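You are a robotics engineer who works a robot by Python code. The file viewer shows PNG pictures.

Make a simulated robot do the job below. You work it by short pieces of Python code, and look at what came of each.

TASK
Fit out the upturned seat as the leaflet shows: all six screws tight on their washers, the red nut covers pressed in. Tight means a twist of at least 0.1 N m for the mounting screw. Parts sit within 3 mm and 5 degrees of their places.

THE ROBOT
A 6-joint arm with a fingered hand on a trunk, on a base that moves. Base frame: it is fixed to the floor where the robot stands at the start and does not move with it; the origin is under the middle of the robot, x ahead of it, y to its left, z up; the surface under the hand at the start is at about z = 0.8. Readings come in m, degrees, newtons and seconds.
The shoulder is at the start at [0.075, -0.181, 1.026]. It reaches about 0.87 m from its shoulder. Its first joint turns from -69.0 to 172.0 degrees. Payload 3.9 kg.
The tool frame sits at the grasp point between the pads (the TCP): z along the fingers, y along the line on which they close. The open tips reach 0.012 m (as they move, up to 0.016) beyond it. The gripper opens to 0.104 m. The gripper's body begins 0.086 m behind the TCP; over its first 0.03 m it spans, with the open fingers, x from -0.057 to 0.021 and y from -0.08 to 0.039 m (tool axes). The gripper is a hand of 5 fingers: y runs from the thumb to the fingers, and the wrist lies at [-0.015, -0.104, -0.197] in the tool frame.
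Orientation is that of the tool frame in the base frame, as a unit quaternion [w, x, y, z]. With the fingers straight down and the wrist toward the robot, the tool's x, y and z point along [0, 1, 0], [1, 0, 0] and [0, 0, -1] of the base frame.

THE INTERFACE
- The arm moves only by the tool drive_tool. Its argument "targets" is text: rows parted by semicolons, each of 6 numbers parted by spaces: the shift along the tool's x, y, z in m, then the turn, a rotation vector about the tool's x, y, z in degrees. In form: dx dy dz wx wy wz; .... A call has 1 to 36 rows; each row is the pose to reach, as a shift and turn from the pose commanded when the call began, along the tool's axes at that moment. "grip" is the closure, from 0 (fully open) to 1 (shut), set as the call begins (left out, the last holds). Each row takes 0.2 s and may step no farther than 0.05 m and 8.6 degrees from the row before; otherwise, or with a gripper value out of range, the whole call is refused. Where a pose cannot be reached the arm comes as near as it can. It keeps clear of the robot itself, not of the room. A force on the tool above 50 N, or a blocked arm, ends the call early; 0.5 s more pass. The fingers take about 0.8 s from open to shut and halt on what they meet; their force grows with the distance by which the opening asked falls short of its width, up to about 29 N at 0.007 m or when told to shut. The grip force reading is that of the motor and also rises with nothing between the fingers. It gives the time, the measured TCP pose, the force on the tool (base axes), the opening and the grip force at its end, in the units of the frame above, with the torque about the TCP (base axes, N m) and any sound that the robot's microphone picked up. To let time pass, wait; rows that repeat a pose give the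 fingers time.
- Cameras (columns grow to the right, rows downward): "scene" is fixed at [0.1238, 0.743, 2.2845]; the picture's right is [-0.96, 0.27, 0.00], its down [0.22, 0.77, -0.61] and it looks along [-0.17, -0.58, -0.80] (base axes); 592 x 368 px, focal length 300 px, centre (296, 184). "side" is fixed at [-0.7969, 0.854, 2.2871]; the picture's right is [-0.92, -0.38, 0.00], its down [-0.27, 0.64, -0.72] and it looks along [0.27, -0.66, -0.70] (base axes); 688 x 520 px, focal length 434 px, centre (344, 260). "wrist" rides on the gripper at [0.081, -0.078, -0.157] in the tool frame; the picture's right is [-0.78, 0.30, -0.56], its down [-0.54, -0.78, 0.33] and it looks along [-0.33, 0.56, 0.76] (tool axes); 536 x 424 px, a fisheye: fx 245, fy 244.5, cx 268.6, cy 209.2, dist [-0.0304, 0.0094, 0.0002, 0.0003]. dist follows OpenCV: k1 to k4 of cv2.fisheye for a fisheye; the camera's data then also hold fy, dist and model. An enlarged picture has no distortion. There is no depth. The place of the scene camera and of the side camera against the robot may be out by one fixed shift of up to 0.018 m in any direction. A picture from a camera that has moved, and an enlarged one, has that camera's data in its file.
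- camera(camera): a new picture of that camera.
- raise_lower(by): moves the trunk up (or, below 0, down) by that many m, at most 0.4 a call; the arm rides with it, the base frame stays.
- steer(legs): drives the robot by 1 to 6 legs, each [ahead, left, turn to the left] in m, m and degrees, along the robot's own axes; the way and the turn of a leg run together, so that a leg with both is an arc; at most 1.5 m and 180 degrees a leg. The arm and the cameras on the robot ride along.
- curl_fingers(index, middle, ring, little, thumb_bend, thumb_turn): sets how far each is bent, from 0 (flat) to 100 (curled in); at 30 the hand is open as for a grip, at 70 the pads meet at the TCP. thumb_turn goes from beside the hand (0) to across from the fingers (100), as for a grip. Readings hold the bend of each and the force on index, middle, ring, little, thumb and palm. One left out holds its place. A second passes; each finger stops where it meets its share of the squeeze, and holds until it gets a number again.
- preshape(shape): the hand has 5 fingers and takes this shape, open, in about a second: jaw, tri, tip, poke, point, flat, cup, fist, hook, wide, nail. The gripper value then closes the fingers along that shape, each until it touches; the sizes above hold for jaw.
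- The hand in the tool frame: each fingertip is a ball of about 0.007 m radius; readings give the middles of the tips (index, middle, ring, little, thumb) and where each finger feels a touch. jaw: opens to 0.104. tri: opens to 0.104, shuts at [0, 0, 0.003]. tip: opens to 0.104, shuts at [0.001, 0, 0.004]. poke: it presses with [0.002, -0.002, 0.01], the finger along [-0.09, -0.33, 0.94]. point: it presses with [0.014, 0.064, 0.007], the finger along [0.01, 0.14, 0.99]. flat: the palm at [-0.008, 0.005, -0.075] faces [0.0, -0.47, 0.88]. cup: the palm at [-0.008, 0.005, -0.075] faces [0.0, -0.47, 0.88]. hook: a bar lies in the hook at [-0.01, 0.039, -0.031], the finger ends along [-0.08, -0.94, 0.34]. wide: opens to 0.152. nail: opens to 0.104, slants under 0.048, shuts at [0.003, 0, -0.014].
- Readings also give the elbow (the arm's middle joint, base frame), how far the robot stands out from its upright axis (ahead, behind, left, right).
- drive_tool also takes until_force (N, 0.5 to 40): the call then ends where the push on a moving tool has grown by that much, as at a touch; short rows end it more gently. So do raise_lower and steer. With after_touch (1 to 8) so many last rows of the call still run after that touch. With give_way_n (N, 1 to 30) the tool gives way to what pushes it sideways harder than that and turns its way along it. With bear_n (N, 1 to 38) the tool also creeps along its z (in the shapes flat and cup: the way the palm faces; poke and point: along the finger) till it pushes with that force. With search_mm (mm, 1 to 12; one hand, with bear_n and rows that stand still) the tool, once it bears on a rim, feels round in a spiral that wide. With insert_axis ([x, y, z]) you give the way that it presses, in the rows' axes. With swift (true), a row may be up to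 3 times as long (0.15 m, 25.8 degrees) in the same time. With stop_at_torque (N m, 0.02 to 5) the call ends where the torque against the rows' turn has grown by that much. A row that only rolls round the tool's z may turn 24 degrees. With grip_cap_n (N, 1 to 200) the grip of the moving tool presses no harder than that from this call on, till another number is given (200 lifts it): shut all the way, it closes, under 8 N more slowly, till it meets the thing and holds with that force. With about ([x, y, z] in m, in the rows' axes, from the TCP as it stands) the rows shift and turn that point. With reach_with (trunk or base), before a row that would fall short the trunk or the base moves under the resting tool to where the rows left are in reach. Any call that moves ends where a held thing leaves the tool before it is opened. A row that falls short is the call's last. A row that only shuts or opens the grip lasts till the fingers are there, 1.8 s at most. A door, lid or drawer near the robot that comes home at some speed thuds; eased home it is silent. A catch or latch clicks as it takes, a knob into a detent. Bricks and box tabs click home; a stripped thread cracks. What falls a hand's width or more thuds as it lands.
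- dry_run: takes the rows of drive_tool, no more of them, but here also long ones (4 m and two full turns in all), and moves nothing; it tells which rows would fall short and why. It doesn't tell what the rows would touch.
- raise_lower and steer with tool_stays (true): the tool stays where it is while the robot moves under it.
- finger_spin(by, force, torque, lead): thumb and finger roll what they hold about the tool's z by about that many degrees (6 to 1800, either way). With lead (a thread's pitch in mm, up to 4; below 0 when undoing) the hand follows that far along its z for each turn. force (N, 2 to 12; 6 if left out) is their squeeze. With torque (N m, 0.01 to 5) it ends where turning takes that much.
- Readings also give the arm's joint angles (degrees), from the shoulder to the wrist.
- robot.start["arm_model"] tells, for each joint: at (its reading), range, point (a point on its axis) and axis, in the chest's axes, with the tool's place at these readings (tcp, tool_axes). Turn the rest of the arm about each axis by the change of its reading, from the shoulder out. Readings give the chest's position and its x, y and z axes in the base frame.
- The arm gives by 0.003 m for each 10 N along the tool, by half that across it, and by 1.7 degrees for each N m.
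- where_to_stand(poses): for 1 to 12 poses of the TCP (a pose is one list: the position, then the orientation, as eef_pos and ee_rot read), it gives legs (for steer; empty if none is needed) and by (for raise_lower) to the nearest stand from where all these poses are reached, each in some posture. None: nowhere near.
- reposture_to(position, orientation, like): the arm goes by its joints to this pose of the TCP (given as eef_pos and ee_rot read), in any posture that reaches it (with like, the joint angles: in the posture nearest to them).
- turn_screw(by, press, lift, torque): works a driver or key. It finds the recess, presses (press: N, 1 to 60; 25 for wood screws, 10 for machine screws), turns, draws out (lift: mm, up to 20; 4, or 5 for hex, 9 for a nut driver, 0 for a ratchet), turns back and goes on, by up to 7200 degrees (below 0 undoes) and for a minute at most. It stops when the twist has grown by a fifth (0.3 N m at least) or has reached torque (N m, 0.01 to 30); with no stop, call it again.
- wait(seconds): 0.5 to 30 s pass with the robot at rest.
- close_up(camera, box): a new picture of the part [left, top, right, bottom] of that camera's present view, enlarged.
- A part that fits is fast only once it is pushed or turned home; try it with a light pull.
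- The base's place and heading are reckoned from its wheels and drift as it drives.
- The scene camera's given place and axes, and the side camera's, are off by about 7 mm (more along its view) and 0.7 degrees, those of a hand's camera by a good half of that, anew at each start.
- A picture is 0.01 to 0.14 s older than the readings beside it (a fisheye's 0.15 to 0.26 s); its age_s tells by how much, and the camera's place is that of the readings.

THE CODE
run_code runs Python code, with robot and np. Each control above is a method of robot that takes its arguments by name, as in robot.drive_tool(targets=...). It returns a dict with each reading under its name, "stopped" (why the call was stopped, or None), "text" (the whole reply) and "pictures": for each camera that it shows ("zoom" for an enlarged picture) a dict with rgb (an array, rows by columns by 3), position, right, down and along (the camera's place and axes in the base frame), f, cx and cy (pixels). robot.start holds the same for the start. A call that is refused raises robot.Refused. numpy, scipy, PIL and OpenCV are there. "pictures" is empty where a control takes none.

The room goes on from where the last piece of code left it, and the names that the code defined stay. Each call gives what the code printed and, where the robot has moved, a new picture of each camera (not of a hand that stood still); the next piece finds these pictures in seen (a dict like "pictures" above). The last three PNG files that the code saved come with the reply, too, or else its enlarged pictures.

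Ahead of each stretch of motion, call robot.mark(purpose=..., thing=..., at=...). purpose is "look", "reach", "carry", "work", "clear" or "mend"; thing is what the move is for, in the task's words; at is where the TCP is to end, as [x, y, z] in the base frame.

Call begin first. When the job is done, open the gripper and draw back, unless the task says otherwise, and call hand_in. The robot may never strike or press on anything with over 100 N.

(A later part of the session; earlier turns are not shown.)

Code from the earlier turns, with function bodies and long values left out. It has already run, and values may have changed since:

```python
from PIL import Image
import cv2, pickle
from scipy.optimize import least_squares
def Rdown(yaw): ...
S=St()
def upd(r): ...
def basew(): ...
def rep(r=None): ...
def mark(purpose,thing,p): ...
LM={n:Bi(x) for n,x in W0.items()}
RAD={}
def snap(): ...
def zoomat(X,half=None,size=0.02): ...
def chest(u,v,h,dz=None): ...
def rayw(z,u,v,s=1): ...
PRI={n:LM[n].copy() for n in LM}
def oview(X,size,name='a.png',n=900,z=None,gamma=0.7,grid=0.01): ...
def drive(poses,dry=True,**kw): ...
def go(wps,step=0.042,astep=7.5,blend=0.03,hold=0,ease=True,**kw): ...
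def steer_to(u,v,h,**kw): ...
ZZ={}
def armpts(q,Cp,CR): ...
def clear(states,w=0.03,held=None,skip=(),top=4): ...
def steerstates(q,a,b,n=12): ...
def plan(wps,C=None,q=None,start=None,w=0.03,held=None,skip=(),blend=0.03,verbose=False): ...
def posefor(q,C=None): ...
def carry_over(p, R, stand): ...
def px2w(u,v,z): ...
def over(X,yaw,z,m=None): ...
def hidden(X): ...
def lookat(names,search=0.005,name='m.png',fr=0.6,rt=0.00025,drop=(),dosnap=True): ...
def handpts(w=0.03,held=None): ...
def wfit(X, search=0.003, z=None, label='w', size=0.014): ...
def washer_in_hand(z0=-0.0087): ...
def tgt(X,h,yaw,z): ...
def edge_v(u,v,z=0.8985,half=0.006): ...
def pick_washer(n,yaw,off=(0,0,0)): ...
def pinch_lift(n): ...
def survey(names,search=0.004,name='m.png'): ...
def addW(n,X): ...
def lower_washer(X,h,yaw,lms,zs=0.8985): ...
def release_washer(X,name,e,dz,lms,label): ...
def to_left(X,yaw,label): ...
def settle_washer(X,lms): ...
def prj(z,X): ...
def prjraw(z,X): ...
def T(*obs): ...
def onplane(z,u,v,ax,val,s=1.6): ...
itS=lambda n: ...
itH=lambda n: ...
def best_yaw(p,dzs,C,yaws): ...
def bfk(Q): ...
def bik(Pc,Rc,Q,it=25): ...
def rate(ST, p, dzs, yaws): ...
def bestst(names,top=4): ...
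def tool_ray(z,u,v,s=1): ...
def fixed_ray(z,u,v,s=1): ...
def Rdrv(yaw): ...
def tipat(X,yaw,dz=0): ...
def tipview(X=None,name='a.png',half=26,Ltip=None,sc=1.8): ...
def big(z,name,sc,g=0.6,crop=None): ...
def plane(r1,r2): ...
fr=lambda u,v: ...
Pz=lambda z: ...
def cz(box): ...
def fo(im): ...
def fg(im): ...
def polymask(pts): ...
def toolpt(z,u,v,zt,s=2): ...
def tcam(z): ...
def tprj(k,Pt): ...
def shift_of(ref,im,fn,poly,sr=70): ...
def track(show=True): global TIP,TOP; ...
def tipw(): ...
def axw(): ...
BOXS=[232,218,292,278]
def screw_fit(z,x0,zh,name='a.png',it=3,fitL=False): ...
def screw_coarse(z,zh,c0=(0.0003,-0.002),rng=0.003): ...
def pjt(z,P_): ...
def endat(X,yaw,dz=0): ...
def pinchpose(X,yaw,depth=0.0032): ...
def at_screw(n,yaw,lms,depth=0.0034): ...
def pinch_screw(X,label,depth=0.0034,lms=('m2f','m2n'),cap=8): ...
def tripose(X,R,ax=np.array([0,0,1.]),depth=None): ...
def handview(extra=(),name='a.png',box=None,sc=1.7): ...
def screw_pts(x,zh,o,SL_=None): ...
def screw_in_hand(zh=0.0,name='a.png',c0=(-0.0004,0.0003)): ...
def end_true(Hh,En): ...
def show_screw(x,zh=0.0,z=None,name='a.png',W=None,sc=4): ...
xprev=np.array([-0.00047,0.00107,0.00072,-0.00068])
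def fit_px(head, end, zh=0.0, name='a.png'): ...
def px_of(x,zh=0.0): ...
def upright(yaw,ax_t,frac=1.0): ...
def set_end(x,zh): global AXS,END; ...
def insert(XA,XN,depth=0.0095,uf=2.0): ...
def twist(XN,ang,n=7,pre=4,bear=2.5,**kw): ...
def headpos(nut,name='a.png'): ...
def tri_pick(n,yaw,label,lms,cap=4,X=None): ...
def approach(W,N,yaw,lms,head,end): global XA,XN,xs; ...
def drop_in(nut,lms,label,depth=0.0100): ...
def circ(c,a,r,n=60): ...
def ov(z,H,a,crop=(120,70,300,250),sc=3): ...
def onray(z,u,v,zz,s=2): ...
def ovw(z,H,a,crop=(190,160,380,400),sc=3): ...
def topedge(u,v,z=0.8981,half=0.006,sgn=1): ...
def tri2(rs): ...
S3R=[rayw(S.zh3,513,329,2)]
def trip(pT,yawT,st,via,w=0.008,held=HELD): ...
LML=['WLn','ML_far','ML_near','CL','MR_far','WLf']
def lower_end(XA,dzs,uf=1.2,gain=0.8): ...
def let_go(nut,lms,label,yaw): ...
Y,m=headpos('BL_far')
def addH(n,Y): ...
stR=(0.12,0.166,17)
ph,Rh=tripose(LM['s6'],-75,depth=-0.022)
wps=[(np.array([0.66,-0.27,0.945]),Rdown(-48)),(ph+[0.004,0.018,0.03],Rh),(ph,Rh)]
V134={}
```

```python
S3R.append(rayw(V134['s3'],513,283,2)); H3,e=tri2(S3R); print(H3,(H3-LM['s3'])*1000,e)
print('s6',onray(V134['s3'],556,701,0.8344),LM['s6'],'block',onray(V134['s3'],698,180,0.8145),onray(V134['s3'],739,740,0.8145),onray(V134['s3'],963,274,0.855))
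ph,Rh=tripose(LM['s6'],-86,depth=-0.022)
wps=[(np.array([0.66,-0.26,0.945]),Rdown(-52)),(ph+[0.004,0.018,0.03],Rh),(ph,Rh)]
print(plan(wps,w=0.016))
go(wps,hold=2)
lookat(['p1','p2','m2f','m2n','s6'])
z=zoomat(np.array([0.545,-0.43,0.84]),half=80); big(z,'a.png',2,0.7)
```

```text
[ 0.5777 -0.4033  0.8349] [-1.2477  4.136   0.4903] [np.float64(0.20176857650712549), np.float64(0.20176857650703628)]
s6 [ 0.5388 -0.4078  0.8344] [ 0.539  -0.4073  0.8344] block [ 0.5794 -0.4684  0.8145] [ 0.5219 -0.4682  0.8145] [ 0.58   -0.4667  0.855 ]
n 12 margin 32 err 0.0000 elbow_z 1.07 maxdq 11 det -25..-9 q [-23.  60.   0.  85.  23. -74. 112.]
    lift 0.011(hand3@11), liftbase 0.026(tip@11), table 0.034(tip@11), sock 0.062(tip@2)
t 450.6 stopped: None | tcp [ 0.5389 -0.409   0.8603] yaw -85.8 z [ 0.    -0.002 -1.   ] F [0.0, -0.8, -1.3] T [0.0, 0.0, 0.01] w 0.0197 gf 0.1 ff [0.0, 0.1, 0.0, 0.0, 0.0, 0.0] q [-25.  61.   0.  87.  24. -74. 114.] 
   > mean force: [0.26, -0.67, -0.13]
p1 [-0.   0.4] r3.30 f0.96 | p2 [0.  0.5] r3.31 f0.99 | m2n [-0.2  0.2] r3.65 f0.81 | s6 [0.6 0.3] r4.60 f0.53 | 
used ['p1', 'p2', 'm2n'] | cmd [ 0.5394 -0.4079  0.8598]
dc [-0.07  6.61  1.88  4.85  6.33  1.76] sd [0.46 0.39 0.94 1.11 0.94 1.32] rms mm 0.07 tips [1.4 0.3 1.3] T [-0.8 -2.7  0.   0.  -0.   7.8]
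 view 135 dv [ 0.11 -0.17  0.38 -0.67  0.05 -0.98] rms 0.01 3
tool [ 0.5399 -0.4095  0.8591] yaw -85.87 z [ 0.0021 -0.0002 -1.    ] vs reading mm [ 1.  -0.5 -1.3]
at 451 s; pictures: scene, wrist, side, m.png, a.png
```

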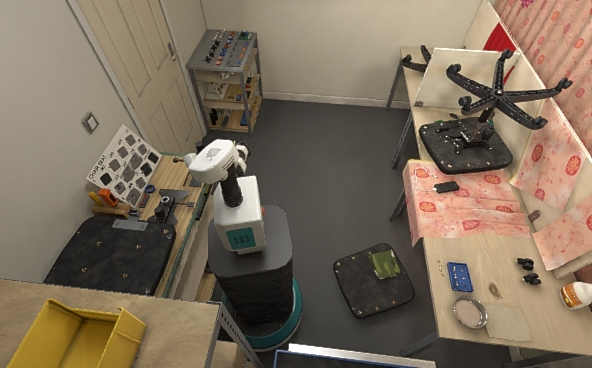

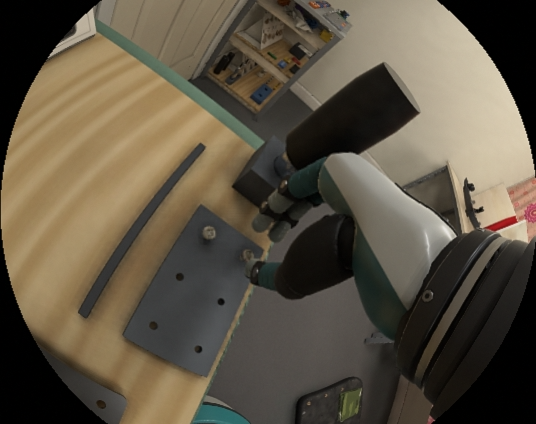

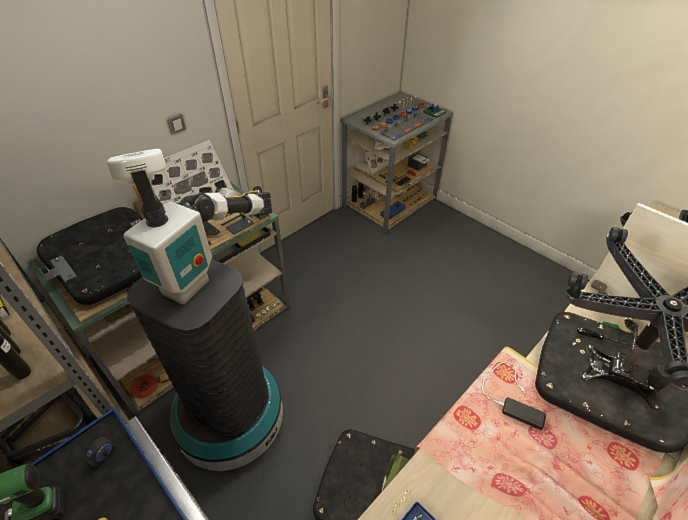

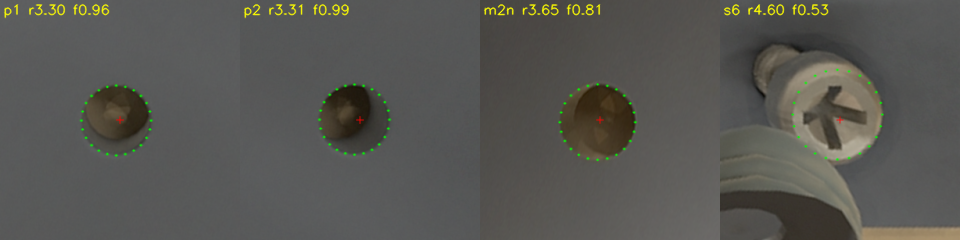

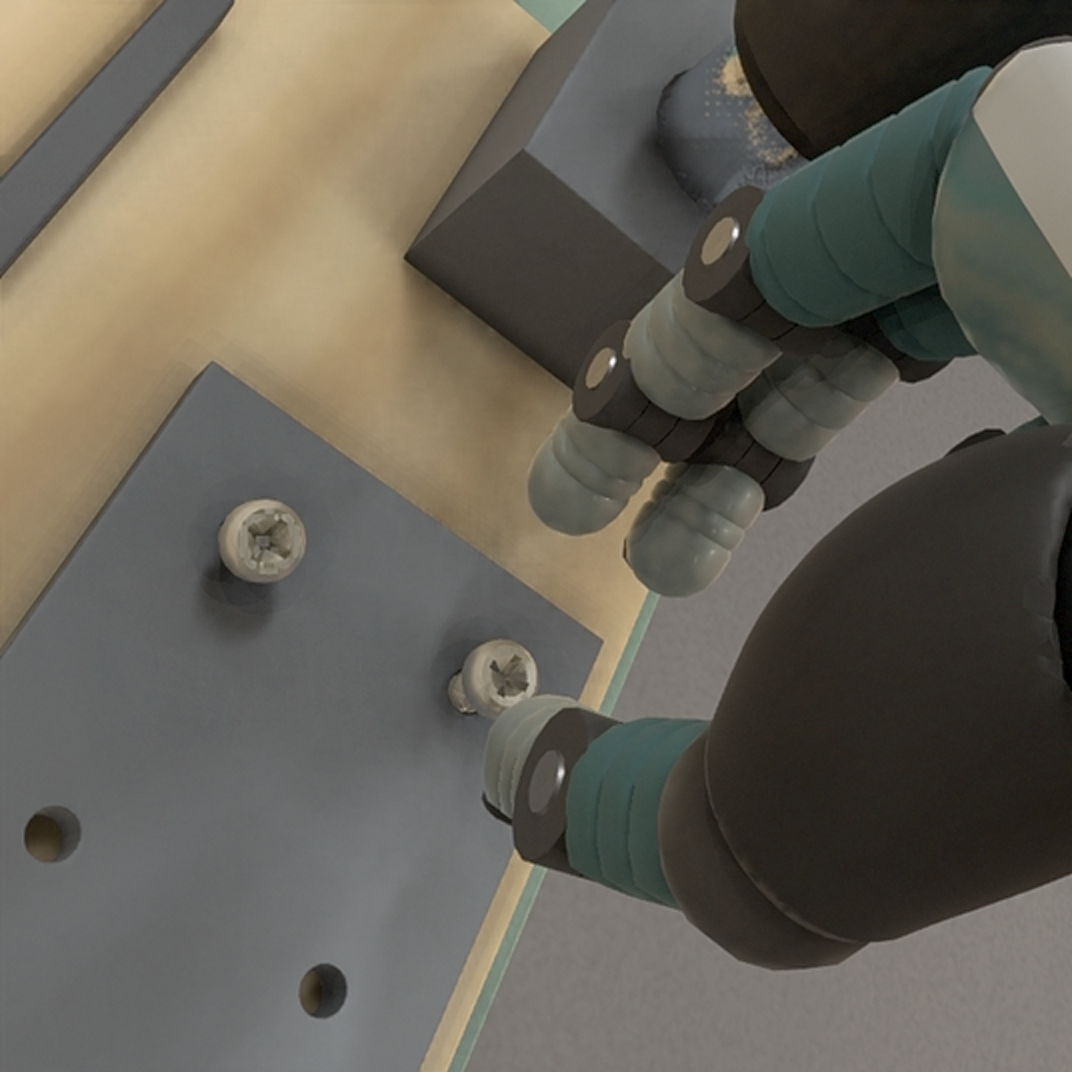

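```python
S3R.append(rayw(z,265,539,2)); H3,e=tri2(S3R); print(H3,(H3-LM['s3'])*1000,e)
ok=tri_pick('s6',-86,'screw for the left bracket, near hole',['p1','p2','m2f','m2n'],cap=4)
STs=np.array([(0.125,0.17,h) for h in(35,40,45,50,55,60)]); YW=[20,35,50,60,72,85]
print(rate(STs,np.array([0.7127,0.4224,0.912]),(0.05,0.02,0),YW).round())
```

```text
[ 0.5779 -0.4035  0.8347] [-1.086   3.9653  0.3549] [np.float64(0.020305898811924034), np.float64(0.4038950222508999), np.float64(0.40209451605270524)]
t 452.1 stopped: None | tcp [ 0.5372 -0.4054  0.8373] yaw -85.8 z [ 0.    -0.002 -1.   ] F [0.4, 0.1, -0.6] T [0.04, -0.03, -0.03] w 0.0197 gf 0.0 ff [0.1, 0.1, 0.0, 0.0, 0.0, 0.1] q [-20.  55.   0.  83.  19. -74. 110.] 
   > mean force: [0.37, -0.04, 0.25]
p1 [ 0.6 -0.1] r3.31 f0.86 | p2 [ 0.5 -0.1] r3.33 f0.97 | 
used ['p1', 'p2'] | cmd [ 0.5394 -0.4079  0.8348]
dc [-0.07  6.61  1.89  4.87  6.33  1.75] sd [0.46 0.39 0.94 1.11 0.94 1.32] rms mm 0.07 tips [1.4 0.3 1.3] T [-1.1 -2.8  0.   0.  -0.   8.1]
 view 136 dv [-0.35  0.04 -0.18  0.28  0.37  0.85] rms 0.01 2
tool [ 0.5389 -0.407   0.8356] yaw -85.74 z [ 0.0019  0.0005 -1.    ] vs reading mm [ 1.9 -1.6 -1.7]
head in tool [0.0727 0.3427 1.2839] want [-0.4 -0.6  0.4]
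t 452.5 stopped: None | tcp [ 0.5374 -0.4051  0.8341] yaw -85.8 z [ 0.    -0.002 -1.   ] F [0.0, 0.3, 0.1] T [0.02, 0.0, 0.01] w 0.0197 gf 0.1 ff [0.1, 0.0, 0.0, 0.0, 0.0, 0.1] q [-20.  55.   0.  83.  18. -74. 110.] 
t 454.0 stopped: None | tcp [ 0.5372 -0.405   0.8341] yaw -85.8 z [ 0.    -0.002 -1.   ] F [0.4, 0.3, 0.0] T [0.03, 0.01, 0.0] w 0.0002 gf 3.3 ff [2.9, 3.4, 0.1, 0.0, 5.1, 0.0] q [-20.  55.   0.  83.  18. -74. 110.] 
   > mean force: [0.02, 0.18, 0.35]
   > touch: [[0.0052, 0.0051, 0.0031], [-0.0052, 0.006, 0.0038], -, -, [0.0002, -0.0033, 0.004]]
[[0.0088, 0.006, 0.0052], [-0.0091, 0.0081, 0.0048], [-0.0254, -0.0076, -0.0607], [-0.036, -0.0083, -0.0653], [0.0004, -0.0078, 0.0031]]
t 455.8 stopped: None | tcp [ 0.538  -0.4063  0.8618] yaw -85.8 z [ 0.    -0.002 -1.   ] F [-0.7, -0.1, -0.1] T [0.05, -0.01, -0.04] w 0.0002 gf 4.1 ff [4.0, 5.3, 0.1, 0.0, 3.9, 0.0] q [-26.  62.   0.  88.  24. -75. 115.] 
   > mean force: [-0.27, 0.03, 0.17]
   > touch: [[0.0047, 0.0061, 0.003], [-0.0056, 0.0069, 0.0034], -, -, [0.0002, -0.0006, 0.0036]]
p1 [ 0.3 -0.3] r3.30 f0.97 | p2 [ 0.4 -0. ] r3.30 f1.00 | m2n [ 0.3 -0.6] r3.63 f0.79 | 
used ['p1', 'p2', 'm2n'] | cmd [ 0.5394 -0.4079  0.8608]
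dc [-0.07  6.61  1.9   4.86  6.33  1.75] sd [0.46 0.38 0.94 1.11 0.94 1.32] rms mm 0.07 tips [1.4 0.3 1.3] T [-1.1 -2.6  0.  -0.  -0.   7.9]
 view 137 dv [-0.08  0.19  0.82 -0.11  0.33 -0.24] rms 0.01 3
tool [ 0.5398 -0.4069  0.8603] yaw -85.75 z [ 0.0021 -0.0024 -1.    ] vs reading mm [ 1.8 -0.7 -1.5]
[[ 7. 10. 14. 16. 19. 21.]
 [12. 16. 19. 22. 24. 26.]
 [18. 21. 25. 27. 30. 30.]
 [24. 27. 31. 34. 34. 31.]
 [30. 34. 36. 36. 35. 33.]
 [30. 34. 37. 38. 38. 38.]]
at 456 s; pictures: scene, wrist, side, c.png, m.png, a.png
```

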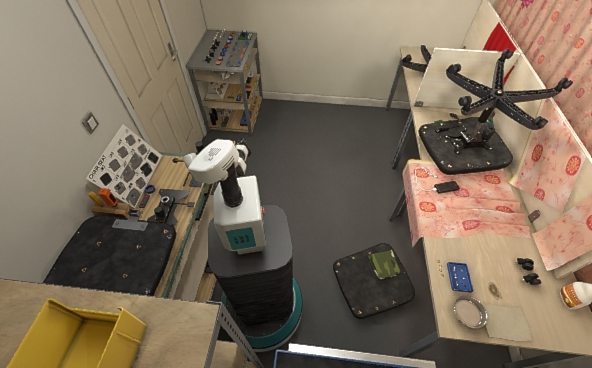

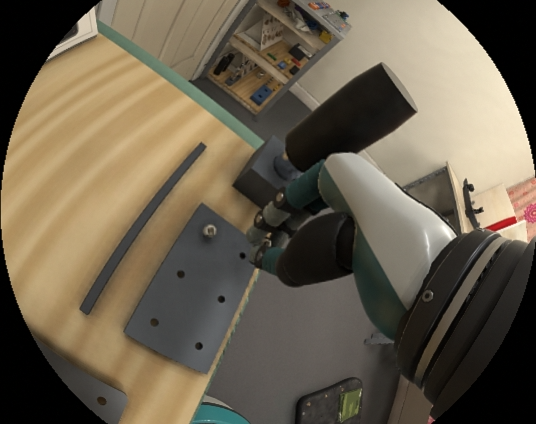

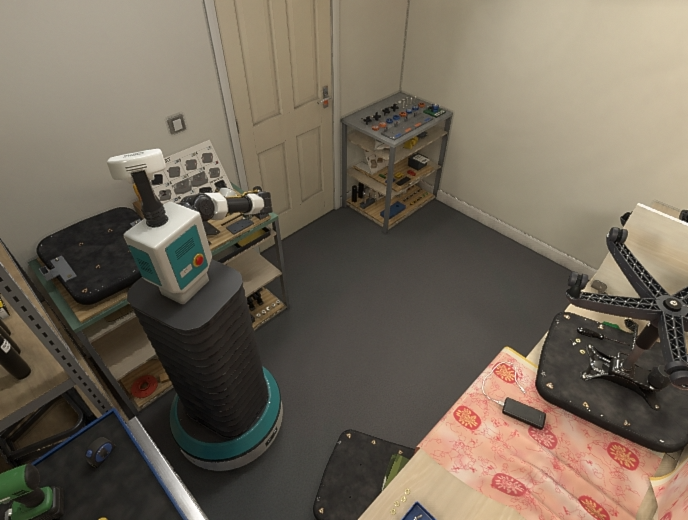

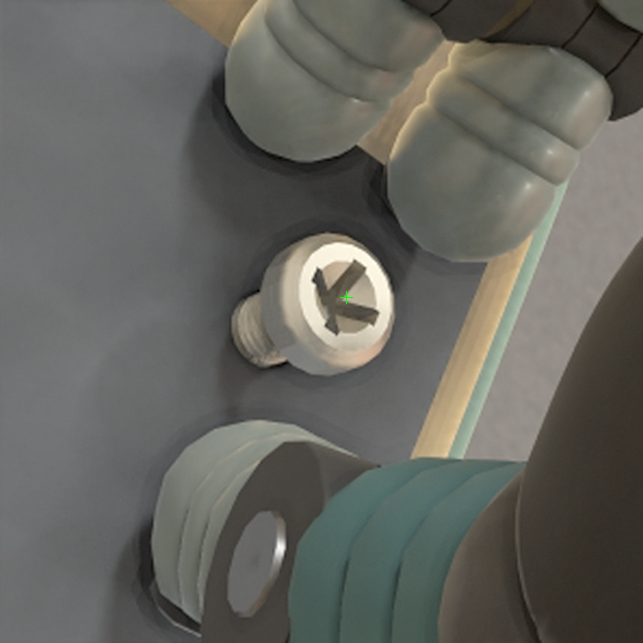

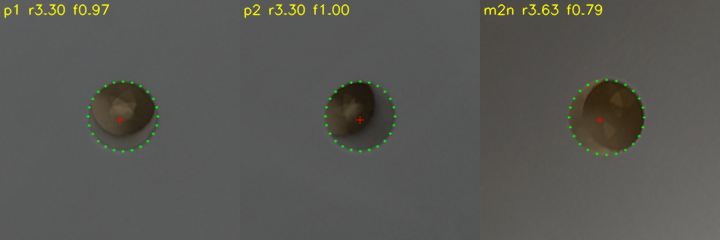

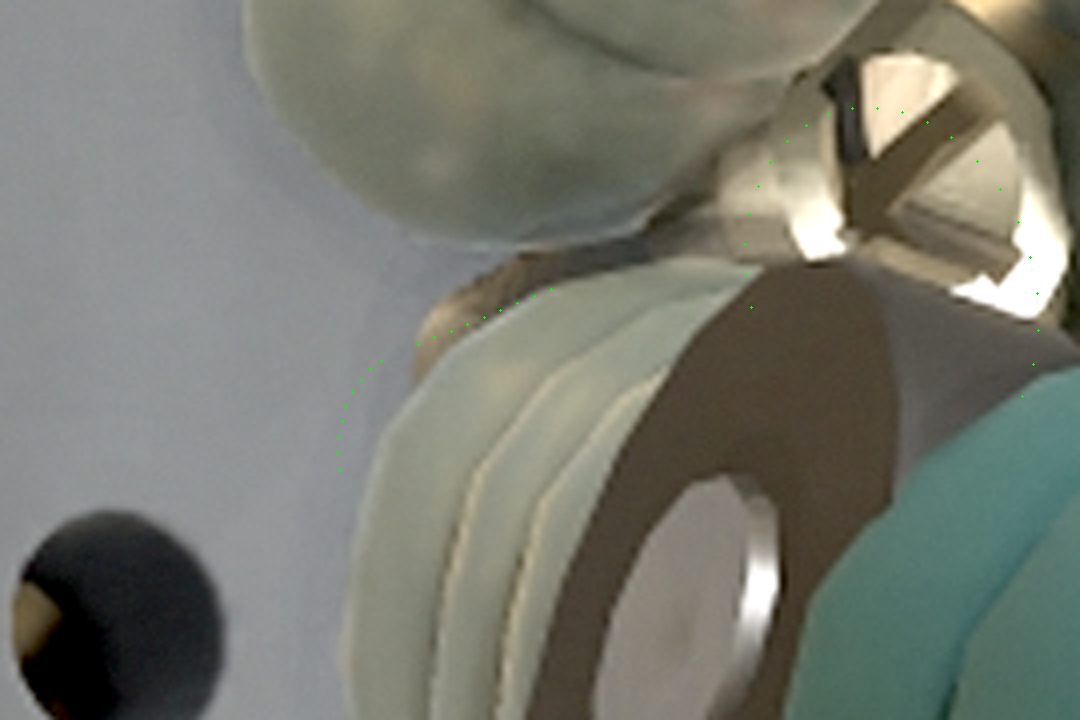

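```python
print(S.r['fingertips'],S.r['bend'])
go([(S.pw+[0.015,0.012,0.008],S.Rw),(np.array([0.60,-0.345,0.875]),Rdown(-75))],step=0.02,astep=4,hold=2,grip_cap_n=2)
print(S.r['fingertips'],S.r['bend'])
lookat(['p1','p2','m2f','m2n']); S.zs=cz(BOXS); show_screw(xprev)
```

```text
[[0.0091, 0.0056, 0.0038], [-0.0088, 0.0083, 0.0045], [-0.0254, -0.0059, -0.0623], [-0.0362, -0.0071, -0.067], [0.001, -0.0067, 0.0038]] [69.0, 69.0, 100.0, 100.0, 70.0, 100.0]
t 457.7 stopped: None | tcp [ 0.6001 -0.345   0.8754] yaw -75.3 z [-0.008  0.004 -1.   ] F [-0.6, -0.5, -0.8] T [-0.02, 0.02, -0.03] w 0.0002 gf 1.7 ff [0.8, 1.0, 0.0, 0.0, 1.1, 0.1] q [ -9.  50.   0.  87.  13. -82.  96.] 
   > mean force: [0.56, 0.32, 0.08]
   > touch: [[0.0026, 0.0047, -0.0005], [-0.0041, 0.0058, 0.0001], -, -, [-0.0002, -0.0003, -0.0021]]
[[0.0096, 0.0045, 0.0045], [-0.0087, 0.0074, 0.004], [-0.0248, -0.0059, -0.0601], [-0.036, -0.0078, -0.066], [-0.0004, -0.0053, 0.0025]] [70.0, 70.0, 98.0, 99.0, 70.0, 100.0]
p1 [0.1 0.1] r3.32 f1.00 | m2f [0.  0.9] r3.67 f0.93 | m2n [-0.3  0.3] r3.66 f0.96 | 
used ['p1', 'm2f', 'm2n'] | cmd [ 0.6   -0.345  0.875]
dc [-0.07  6.61  1.89  4.86  6.33  1.75] sd [0.46 0.38 0.94 1.11 0.93 1.32] rms mm 0.07 tips [1.4 0.3 1.3] T [-0.8 -2.2  0.   0.  -0.   7.1]
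 view 138 dv [ 0.1  -0.23 -0.4  -0.77  0.13 -3.47] rms 0.01 3
tool [ 0.6002 -0.3463  0.8752] yaw -75.63 z [-0.0025  0.0025 -1.    ] vs reading mm [ 0.2 -1.1 -0.2]
at 458 s; pictures: scene, wrist, side, m.png, a.png
```

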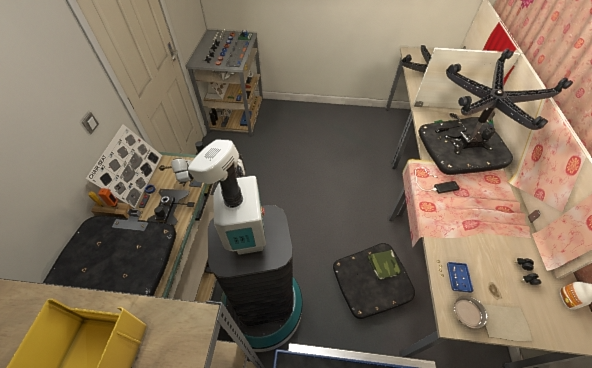

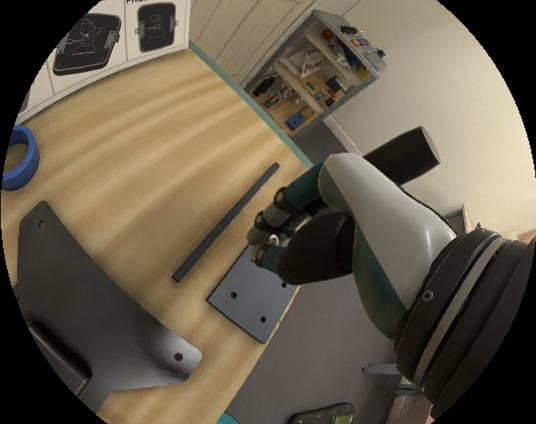

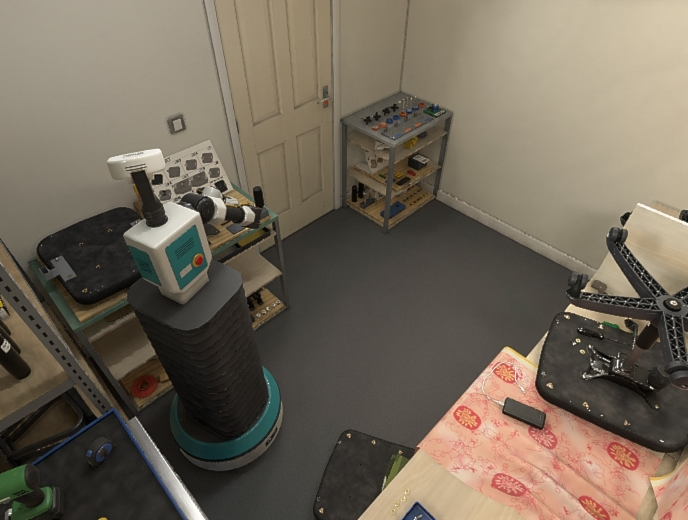

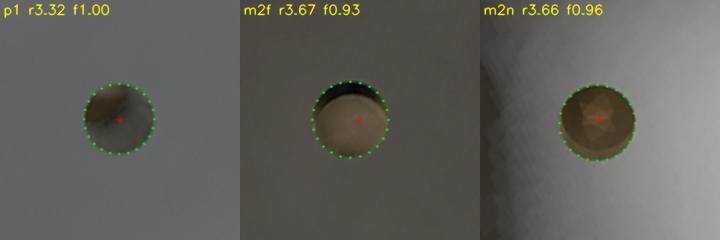

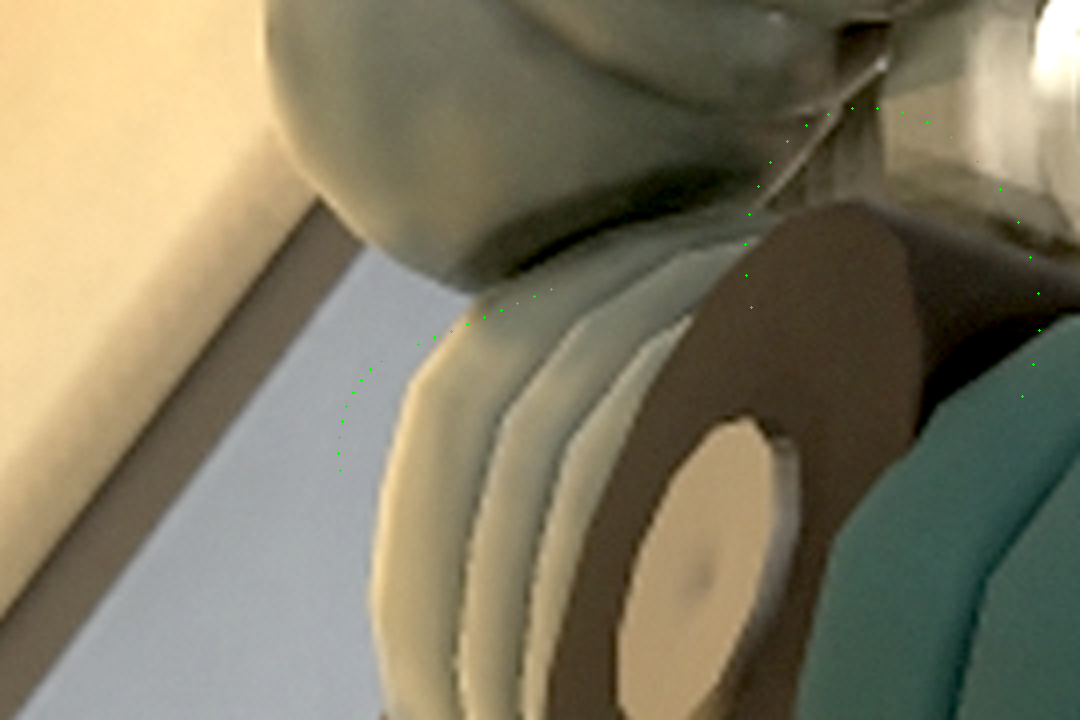

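```python
z=cz([240,215,300,275]); S.z3=z; big(z,'a.png',2,0.7)
```

```text
at 458 s; pictures: a.png
```

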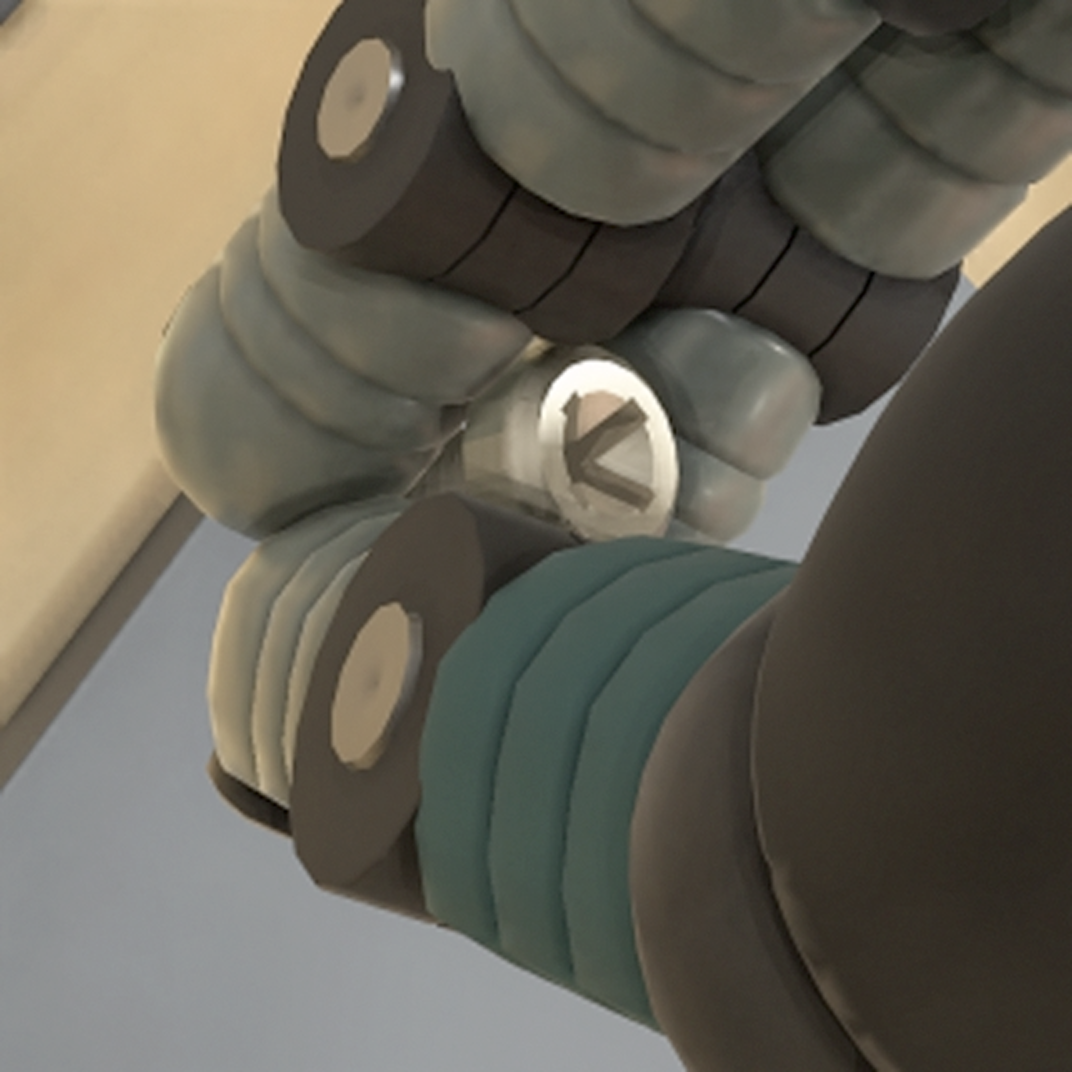

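```python
def fit_top(z,c0,H0,a0=(0,0,1),r=0.0043,sign=-1,s=2,name='a.png',frame='tool',th=np.linspace(0,2*np.pi,72,endpoint=False),win=4):
    # fit the rim of a screw head's top (a circle of radius r) to the edges in z; tool frame or world frame
    P2=(lambda p:pjt(z,p)[0]) if frame=='tool' else (lambda p:prj(z,p))
    f=cv2.GaussianBlur(z['rgb'].astype('f4'),(0,0),1.0)
    def rim(x):
        a=np.array([x[3],x[4],a0[2]]); a/=np.linalg.norm(a); e1=np.cross(a,[0,1,0]); e1/=np.linalg.norm(e1); e2=np.cross(a,e1)
        return np.array([P2(x[:3]+r*(np.cos(t)*e1+np.sin(t)*e2)) for t in th]),a
    x=np.r_[H0,a0[0],a0[1]]
    for it,w in enumerate((win,win*0.6,1.5)):
        E,a=rim(x); c=E.mean(0); T_=np.roll(E,-1,0)-np.roll(E,1,0); N=np.c_[T_[:,1],-T_[:,0]]; N/=np.linalg.norm(N,axis=1)[:,None]; N*=np.sign(((E-c)*N).sum(1))[:,None]
        ds=np.arange(-w,w+.01,0.25); P=E[None]+ds[:,None,None]*N[None]; I=cv2.remap(f,P[...,0].astype('f4'),P[...,1].astype('f4'),1)
        G=np.linalg.norm(np.gradient(I,axis=0),axis=2); k=G.argmax(0); ok=(k>0)&(k<len(ds)-1)&(G.max(0)>0.3*np.median(G.max(0))); Q=E+ds[k][:,None]*N
        s_=least_squares(lambda y:((rim(x+y*[1e-3,1e-3,1e-3,.1,.1])[0]-Q)*N).sum(1)[ok],np.zeros(5),loss='cauchy',f_scale=0.3); x=x+s_.x*[1e-3,1e-3,1e-3,.1,.1]
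    E,a=rim(x); c=E.mean(0).astype(int); v=cv2.resize(np.clip(255*(z['rgb'][max(c[1]-90,0):c[1]+90,max(c[0]-90,0):c[0]+90]/255.)**0.7,0,255).astype('uint8'),None,fx=5,fy=5,interpolation=cv2.INTER_CUBIC)
    for e in E: q=(e-[max(c[0]-90,0),max(c[1]-90,0)]+.5)*5-.5; cv2.circle(v,(int(q[0]),int(q[1])),2,(0,255,0),-1)
    Image.fromarray(v).save(name); print('H',(x[:3]*1000).round(2),'axis',a.round(3),'inl',(np.abs(s_.fun)<0.4).sum(),'of',len(th)); return x[:3],a
for zt in(-0.004,-0.006,-0.008): print(zt,toolpt(z,609,455,zt,2)*1000)
Ht,at=fit_top(z,None,toolpt(z,609,455,-0.006,2),(0.2,-0.05,1))
print('end',(Ht+at*0.0201)*1000)
```

```text
-0.004 [-4.0841  6.5191 -4.    ]
-0.006 [-2.9997  5.3322 -6.    ]
-0.008 [-1.9153  4.1453 -8.    ]
H [ -0.64   2.94 -10.24] axis [ 0.126 -0.033  0.991] inl 40 of 72
end [1.8967 2.2715 9.6828]
at 458 s; pictures: a.png
```

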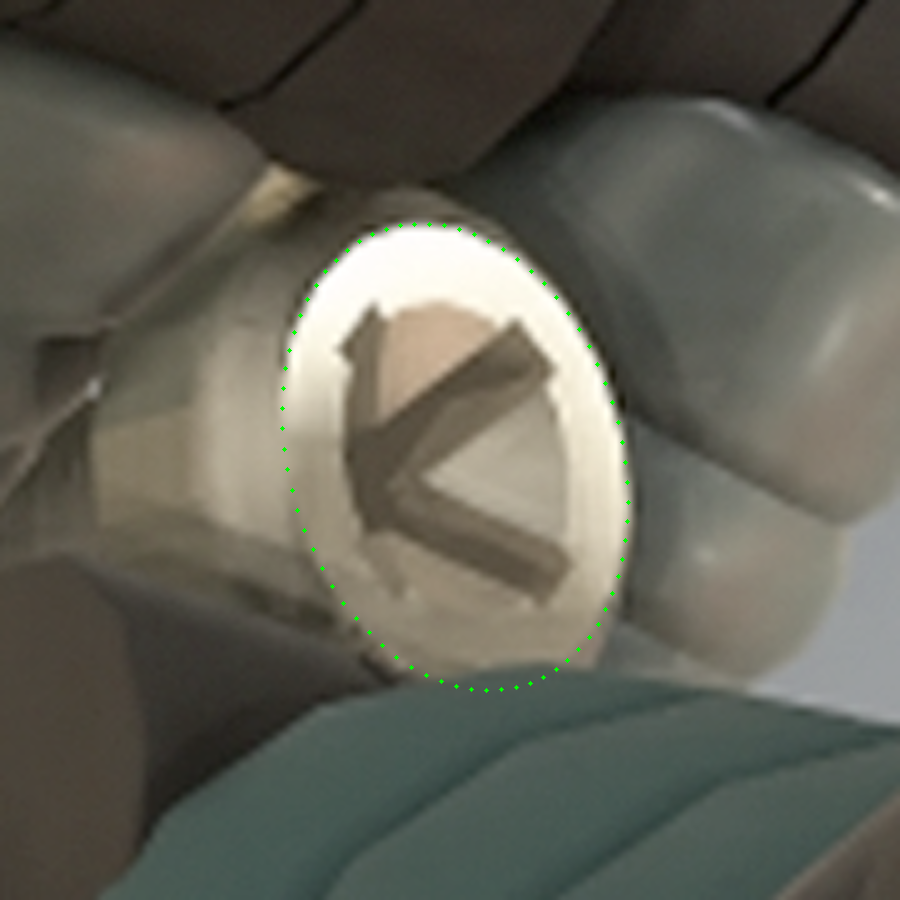

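```python
stLn=(0.125,0.17,50); pT=np.array([0.712,0.405,0.965])
wps=trip(pT,50,stLn,[(np.array([0.66,-0.26,0.955]),Rdown(-48))])
print('   then',plan([(np.array([0.7127,0.4224,0.912]),Rdown(50))],C=chest(*stLn),q=S.planq,start=(pT,Rdown(50)),w=0.008))
```

```text
[0.74  0.039 0.965] 17 n 14 margin 34 err 0.0000 elbow_z 1.04 maxdq 9 det -33..-16 q [ 25.  12.   0.  92.  12. -80.   0.]
    knob 0.024(held@9), tubeR 0.025(tip@11), sock 0.042(held@6), seat 0.046(held@11)
   steer tubeR 0.044(tip@0), seat 0.047(held@5), tubeL 0.067(tip@11), knob 0.079(tip@0)
   then n 3 margin 31 err 0.0002 elbow_z 1.05 maxdq 5 det -35..-33 q [ 25.   8.   0.  83.   9. -71.  -1.]
    seat 0.007(tip@2), tubeL 0.027(hand3@2), table 0.087(tip@2), shelf1 0.100(hand7@0)
at 458 s; pictures: none, as the robot has not moved
```

```python
mark('carry','screw for the left bracket, near hole',np.array([0.7127,0.4224,0.912]))
p,R=carry_over(pT+[0,0,0.005],50,stLn)
go([(np.array([0.66,-0.26,0.96]),Rdown(-48)),(p,R)],step=0.03,astep=5.5)
steer_to(*stLn)
LML=['WLn','HLf','ML_far','ML_near','CL','MR_far','MR_near']
lookat(LML,search=0.008)
z=cz([240,215,300,275]); S.z3=z; big(z,'a.png',1.5,0.7); print(S.r['fingertips'],S.r['bend'])
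```

```text
t 461.9 stopped: None | tcp [0.739  0.0399 0.9698] yaw 16.9 z [-0.006 -0.004 -1.   ] F [-0.8, 0.3, 0.0] T [-0.02, 0.01, -0.04] w 0.0002 gf 2.2 ff [0.8, 1.1, 0.1, 0.1, 1.0, 0.0] q [ 25.  11.   0.  94.  11. -82.   0.] 
   > touch: [[0.0024, 0.0047, 0.0008], [-0.0037, 0.0063, 0.0003], -, -, [-0.0004, -0.0009, -0.0012]]
t 464.2 stopped: None | tcp [0.713  0.395  0.9709] yaw 49.1 z [-0.003 -0.008 -1.   ] F [0.1, -0.7, -0.5] T [-0.01, 0.0, 0.01] w 0.0002 gf 2.0 ff [0.8, 1.1, 0.1, 0.0, 1.1, 0.0] q [ 25.  11.   0.  94.  11. -82.   0.] 
   > touch: [[0.0031, 0.0052, 0.0003], [-0.0036, 0.0058, -0.0001], -, -, [-0.0004, 0.0, -0.0012]]
base [ 0.1233  0.172  48.8453]
WLn [ 2.6 -4.6] r8.93 f0.75 | ML_near [ 1.8 -4. ] r3.57 f0.96 | CL [ 2.8 -3.5] r3.62 f0.90 | MR_far [-0.2 -5. ] r3.54 f0.81 | 
used ['WLn', 'ML_near', 'CL', 'MR_far'] | cmd [0.713  0.395  0.9709]
dc [-0.07  6.61  1.89  4.86  6.36  1.74] sd [0.46 0.38 0.94 1.11 0.92 1.32] rms mm 0.07 tips [1.4 0.3 1.3] T [-0.8 -3.   0.   0.  -0.  14.5]
 view 139 dv [ 0.   -0.02  0.48 -0.2  -1.05  0.37] rms 0.01 4
tool [0.7106 0.4    0.9698] yaw 49.75 z [-0.0029 -0.0043 -1.    ] vs reading mm [ 0.6  0.5 -1.1]
[[0.0096, 0.0045, 0.0045], [-0.0087, 0.0074, 0.004], [-0.025, -0.0061, -0.0587], [-0.035, -0.0077, -0.0648], [-0.0004, -0.0053, 0.0025]] [70.0, 70.0, 98.0, 98.0, 70.0, 100.0]
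at 464 s; pictures: scene, wrist, side, m.png, a.png
```

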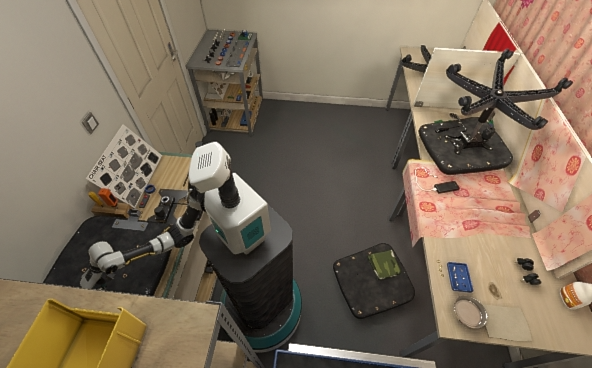

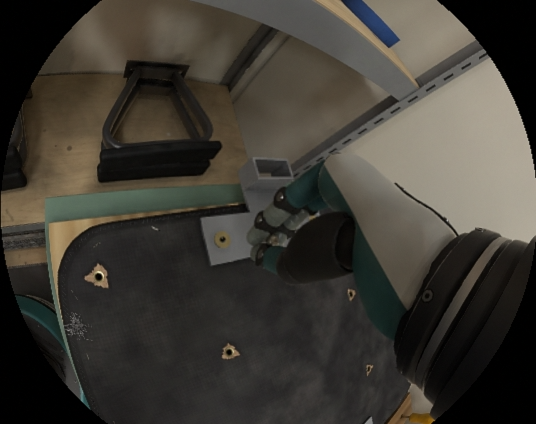

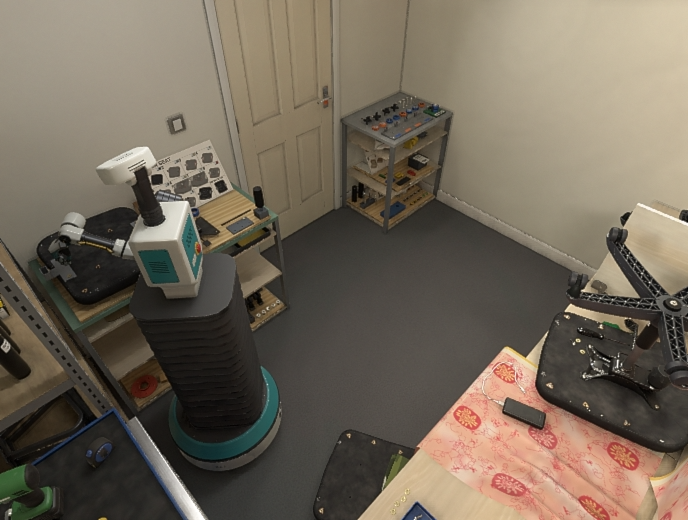

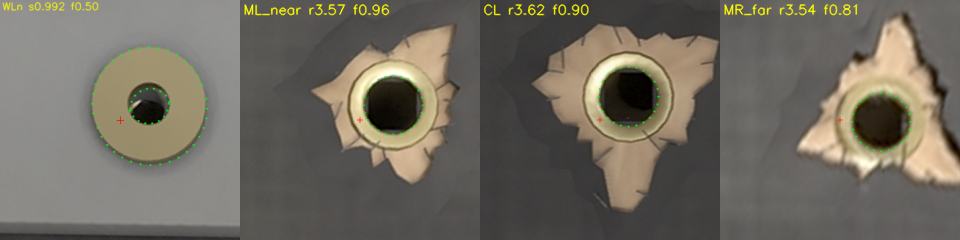

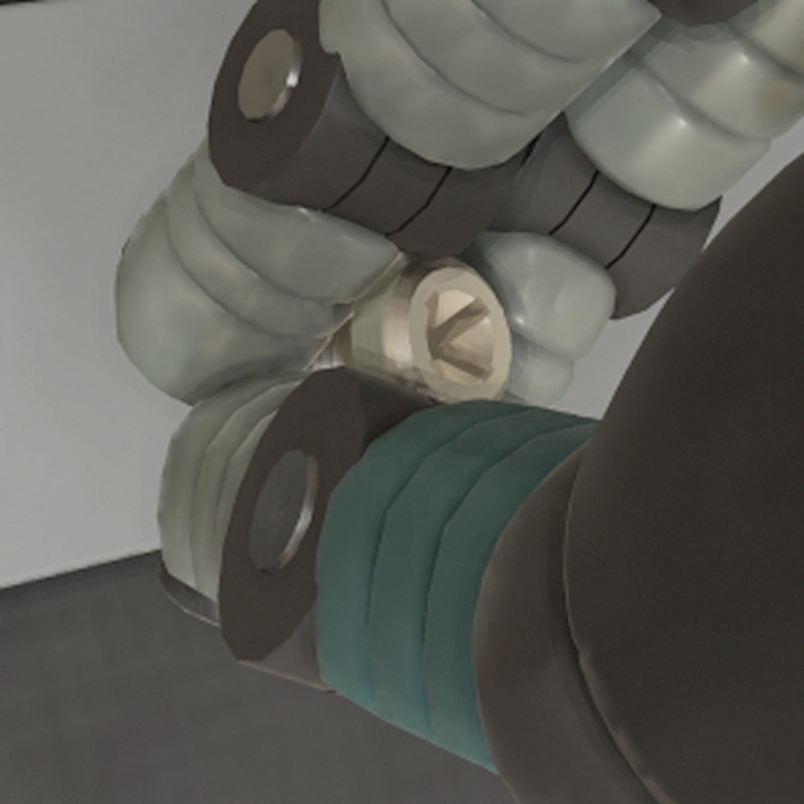

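```python
END=np.array([0.0005,0.0025,0.017]); XN=LM['BL_near'].copy(); XA=LM['WLn'].copy()
p,R=endat(XA,50,0.003)
go([(p+[0,-0.003,0.02],R),(p,R)],step=0.018,blend=0.012,hold=2)
lookat(LML); print('end-aim',(S.pw+S.Rw@END-XA)*1000)
r=upd(robot.curl_fingers(thumb_bend=68.5)); rep(); print(r['fingertips'],r['bend'],r.get('touch'))
snap(); z=cz([235,215,295,275]); S.z3=z; big(z,'a.png',2,0.7)
```

```text
t 465.7 stopped: None | tcp [0.7093 0.4205 0.9198] yaw 49.5 z [-0.003 -0.008 -1.   ] F [0.1, 0.8, -0.4] T [-0.02, -0.05, 0.01] w 0.0002 gf 1.8 ff [0.8, 1.0, 0.0, 0.0, 1.0, 0.0] q [ 25.   8.   0.  85.   8. -73.  -1.] 
   > mean force: [0.16, -0.14, 0.61]
   > touch: [[0.0025, 0.0048, -0.0002], [-0.0031, 0.0062, -0.0005], -, -, [0.0003, -0.0003, -0.0005]]
WLn [-0.8 -0.4] r8.71 f0.61 | ML_near [-0.6 -0. ] r3.57 f1.00 | CL [-0.1 -0.2] r3.61 f0.89 | MR_far [-1.6  0.1] r3.55 f0.81 | 
used ['WLn', 'ML_near', 'CL', 'MR_far'] | cmd [0.7107 0.4198 0.9201]
dc [-0.08  6.61  1.88  4.88  6.37  1.76] sd [0.46 0.38 0.94 1.11 0.92 1.32] rms mm 0.07 tips [1.4 0.3 1.3] T [-0.5 -3.4  0.   0.  -0.  15.3]
 view 140 dv [-0.04 -0.12  0.69  2.09 -1.37  0.8 ] rms 0.03 4
tool [0.7111 0.4198 0.9202] yaw 49.73 z [-0.0039 -0.0023 -1.    ] vs reading mm [ 1.9 -0.7  0.3]
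end-aim [ 0.3439 -0.0306  3.0845]
t 466.6 stopped: None | tcp [0.7097 0.4206 0.9201] yaw 49.7 z [-0.003 -0.006 -1.   ] F [0.4, 0.1, -0.7] T [0.0, -0.02, 0.0] w 0.001 gf 0.5 ff [0.2, 0.3, 0.0, 0.1, 0.1, 0.1] q [ 25.   8.   0.  85.   8. -73.  -1.] 
[[0.0096, 0.0045, 0.0045], [-0.0087, 0.0074, 0.004], [-0.025, -0.0061, -0.0587], [-0.035, -0.0077, -0.0648], [-0.0005, -0.0084, 0.0031]] [70.0, 70.0, 98.0, 98.0, 69.0, 100.0] [[0.0032, 0.0052, 0.0028], [-0.0024, 0.0053, 0.0033], None, None, None]
at 467 s; pictures: scene, wrist, side, m.png, a.png
```

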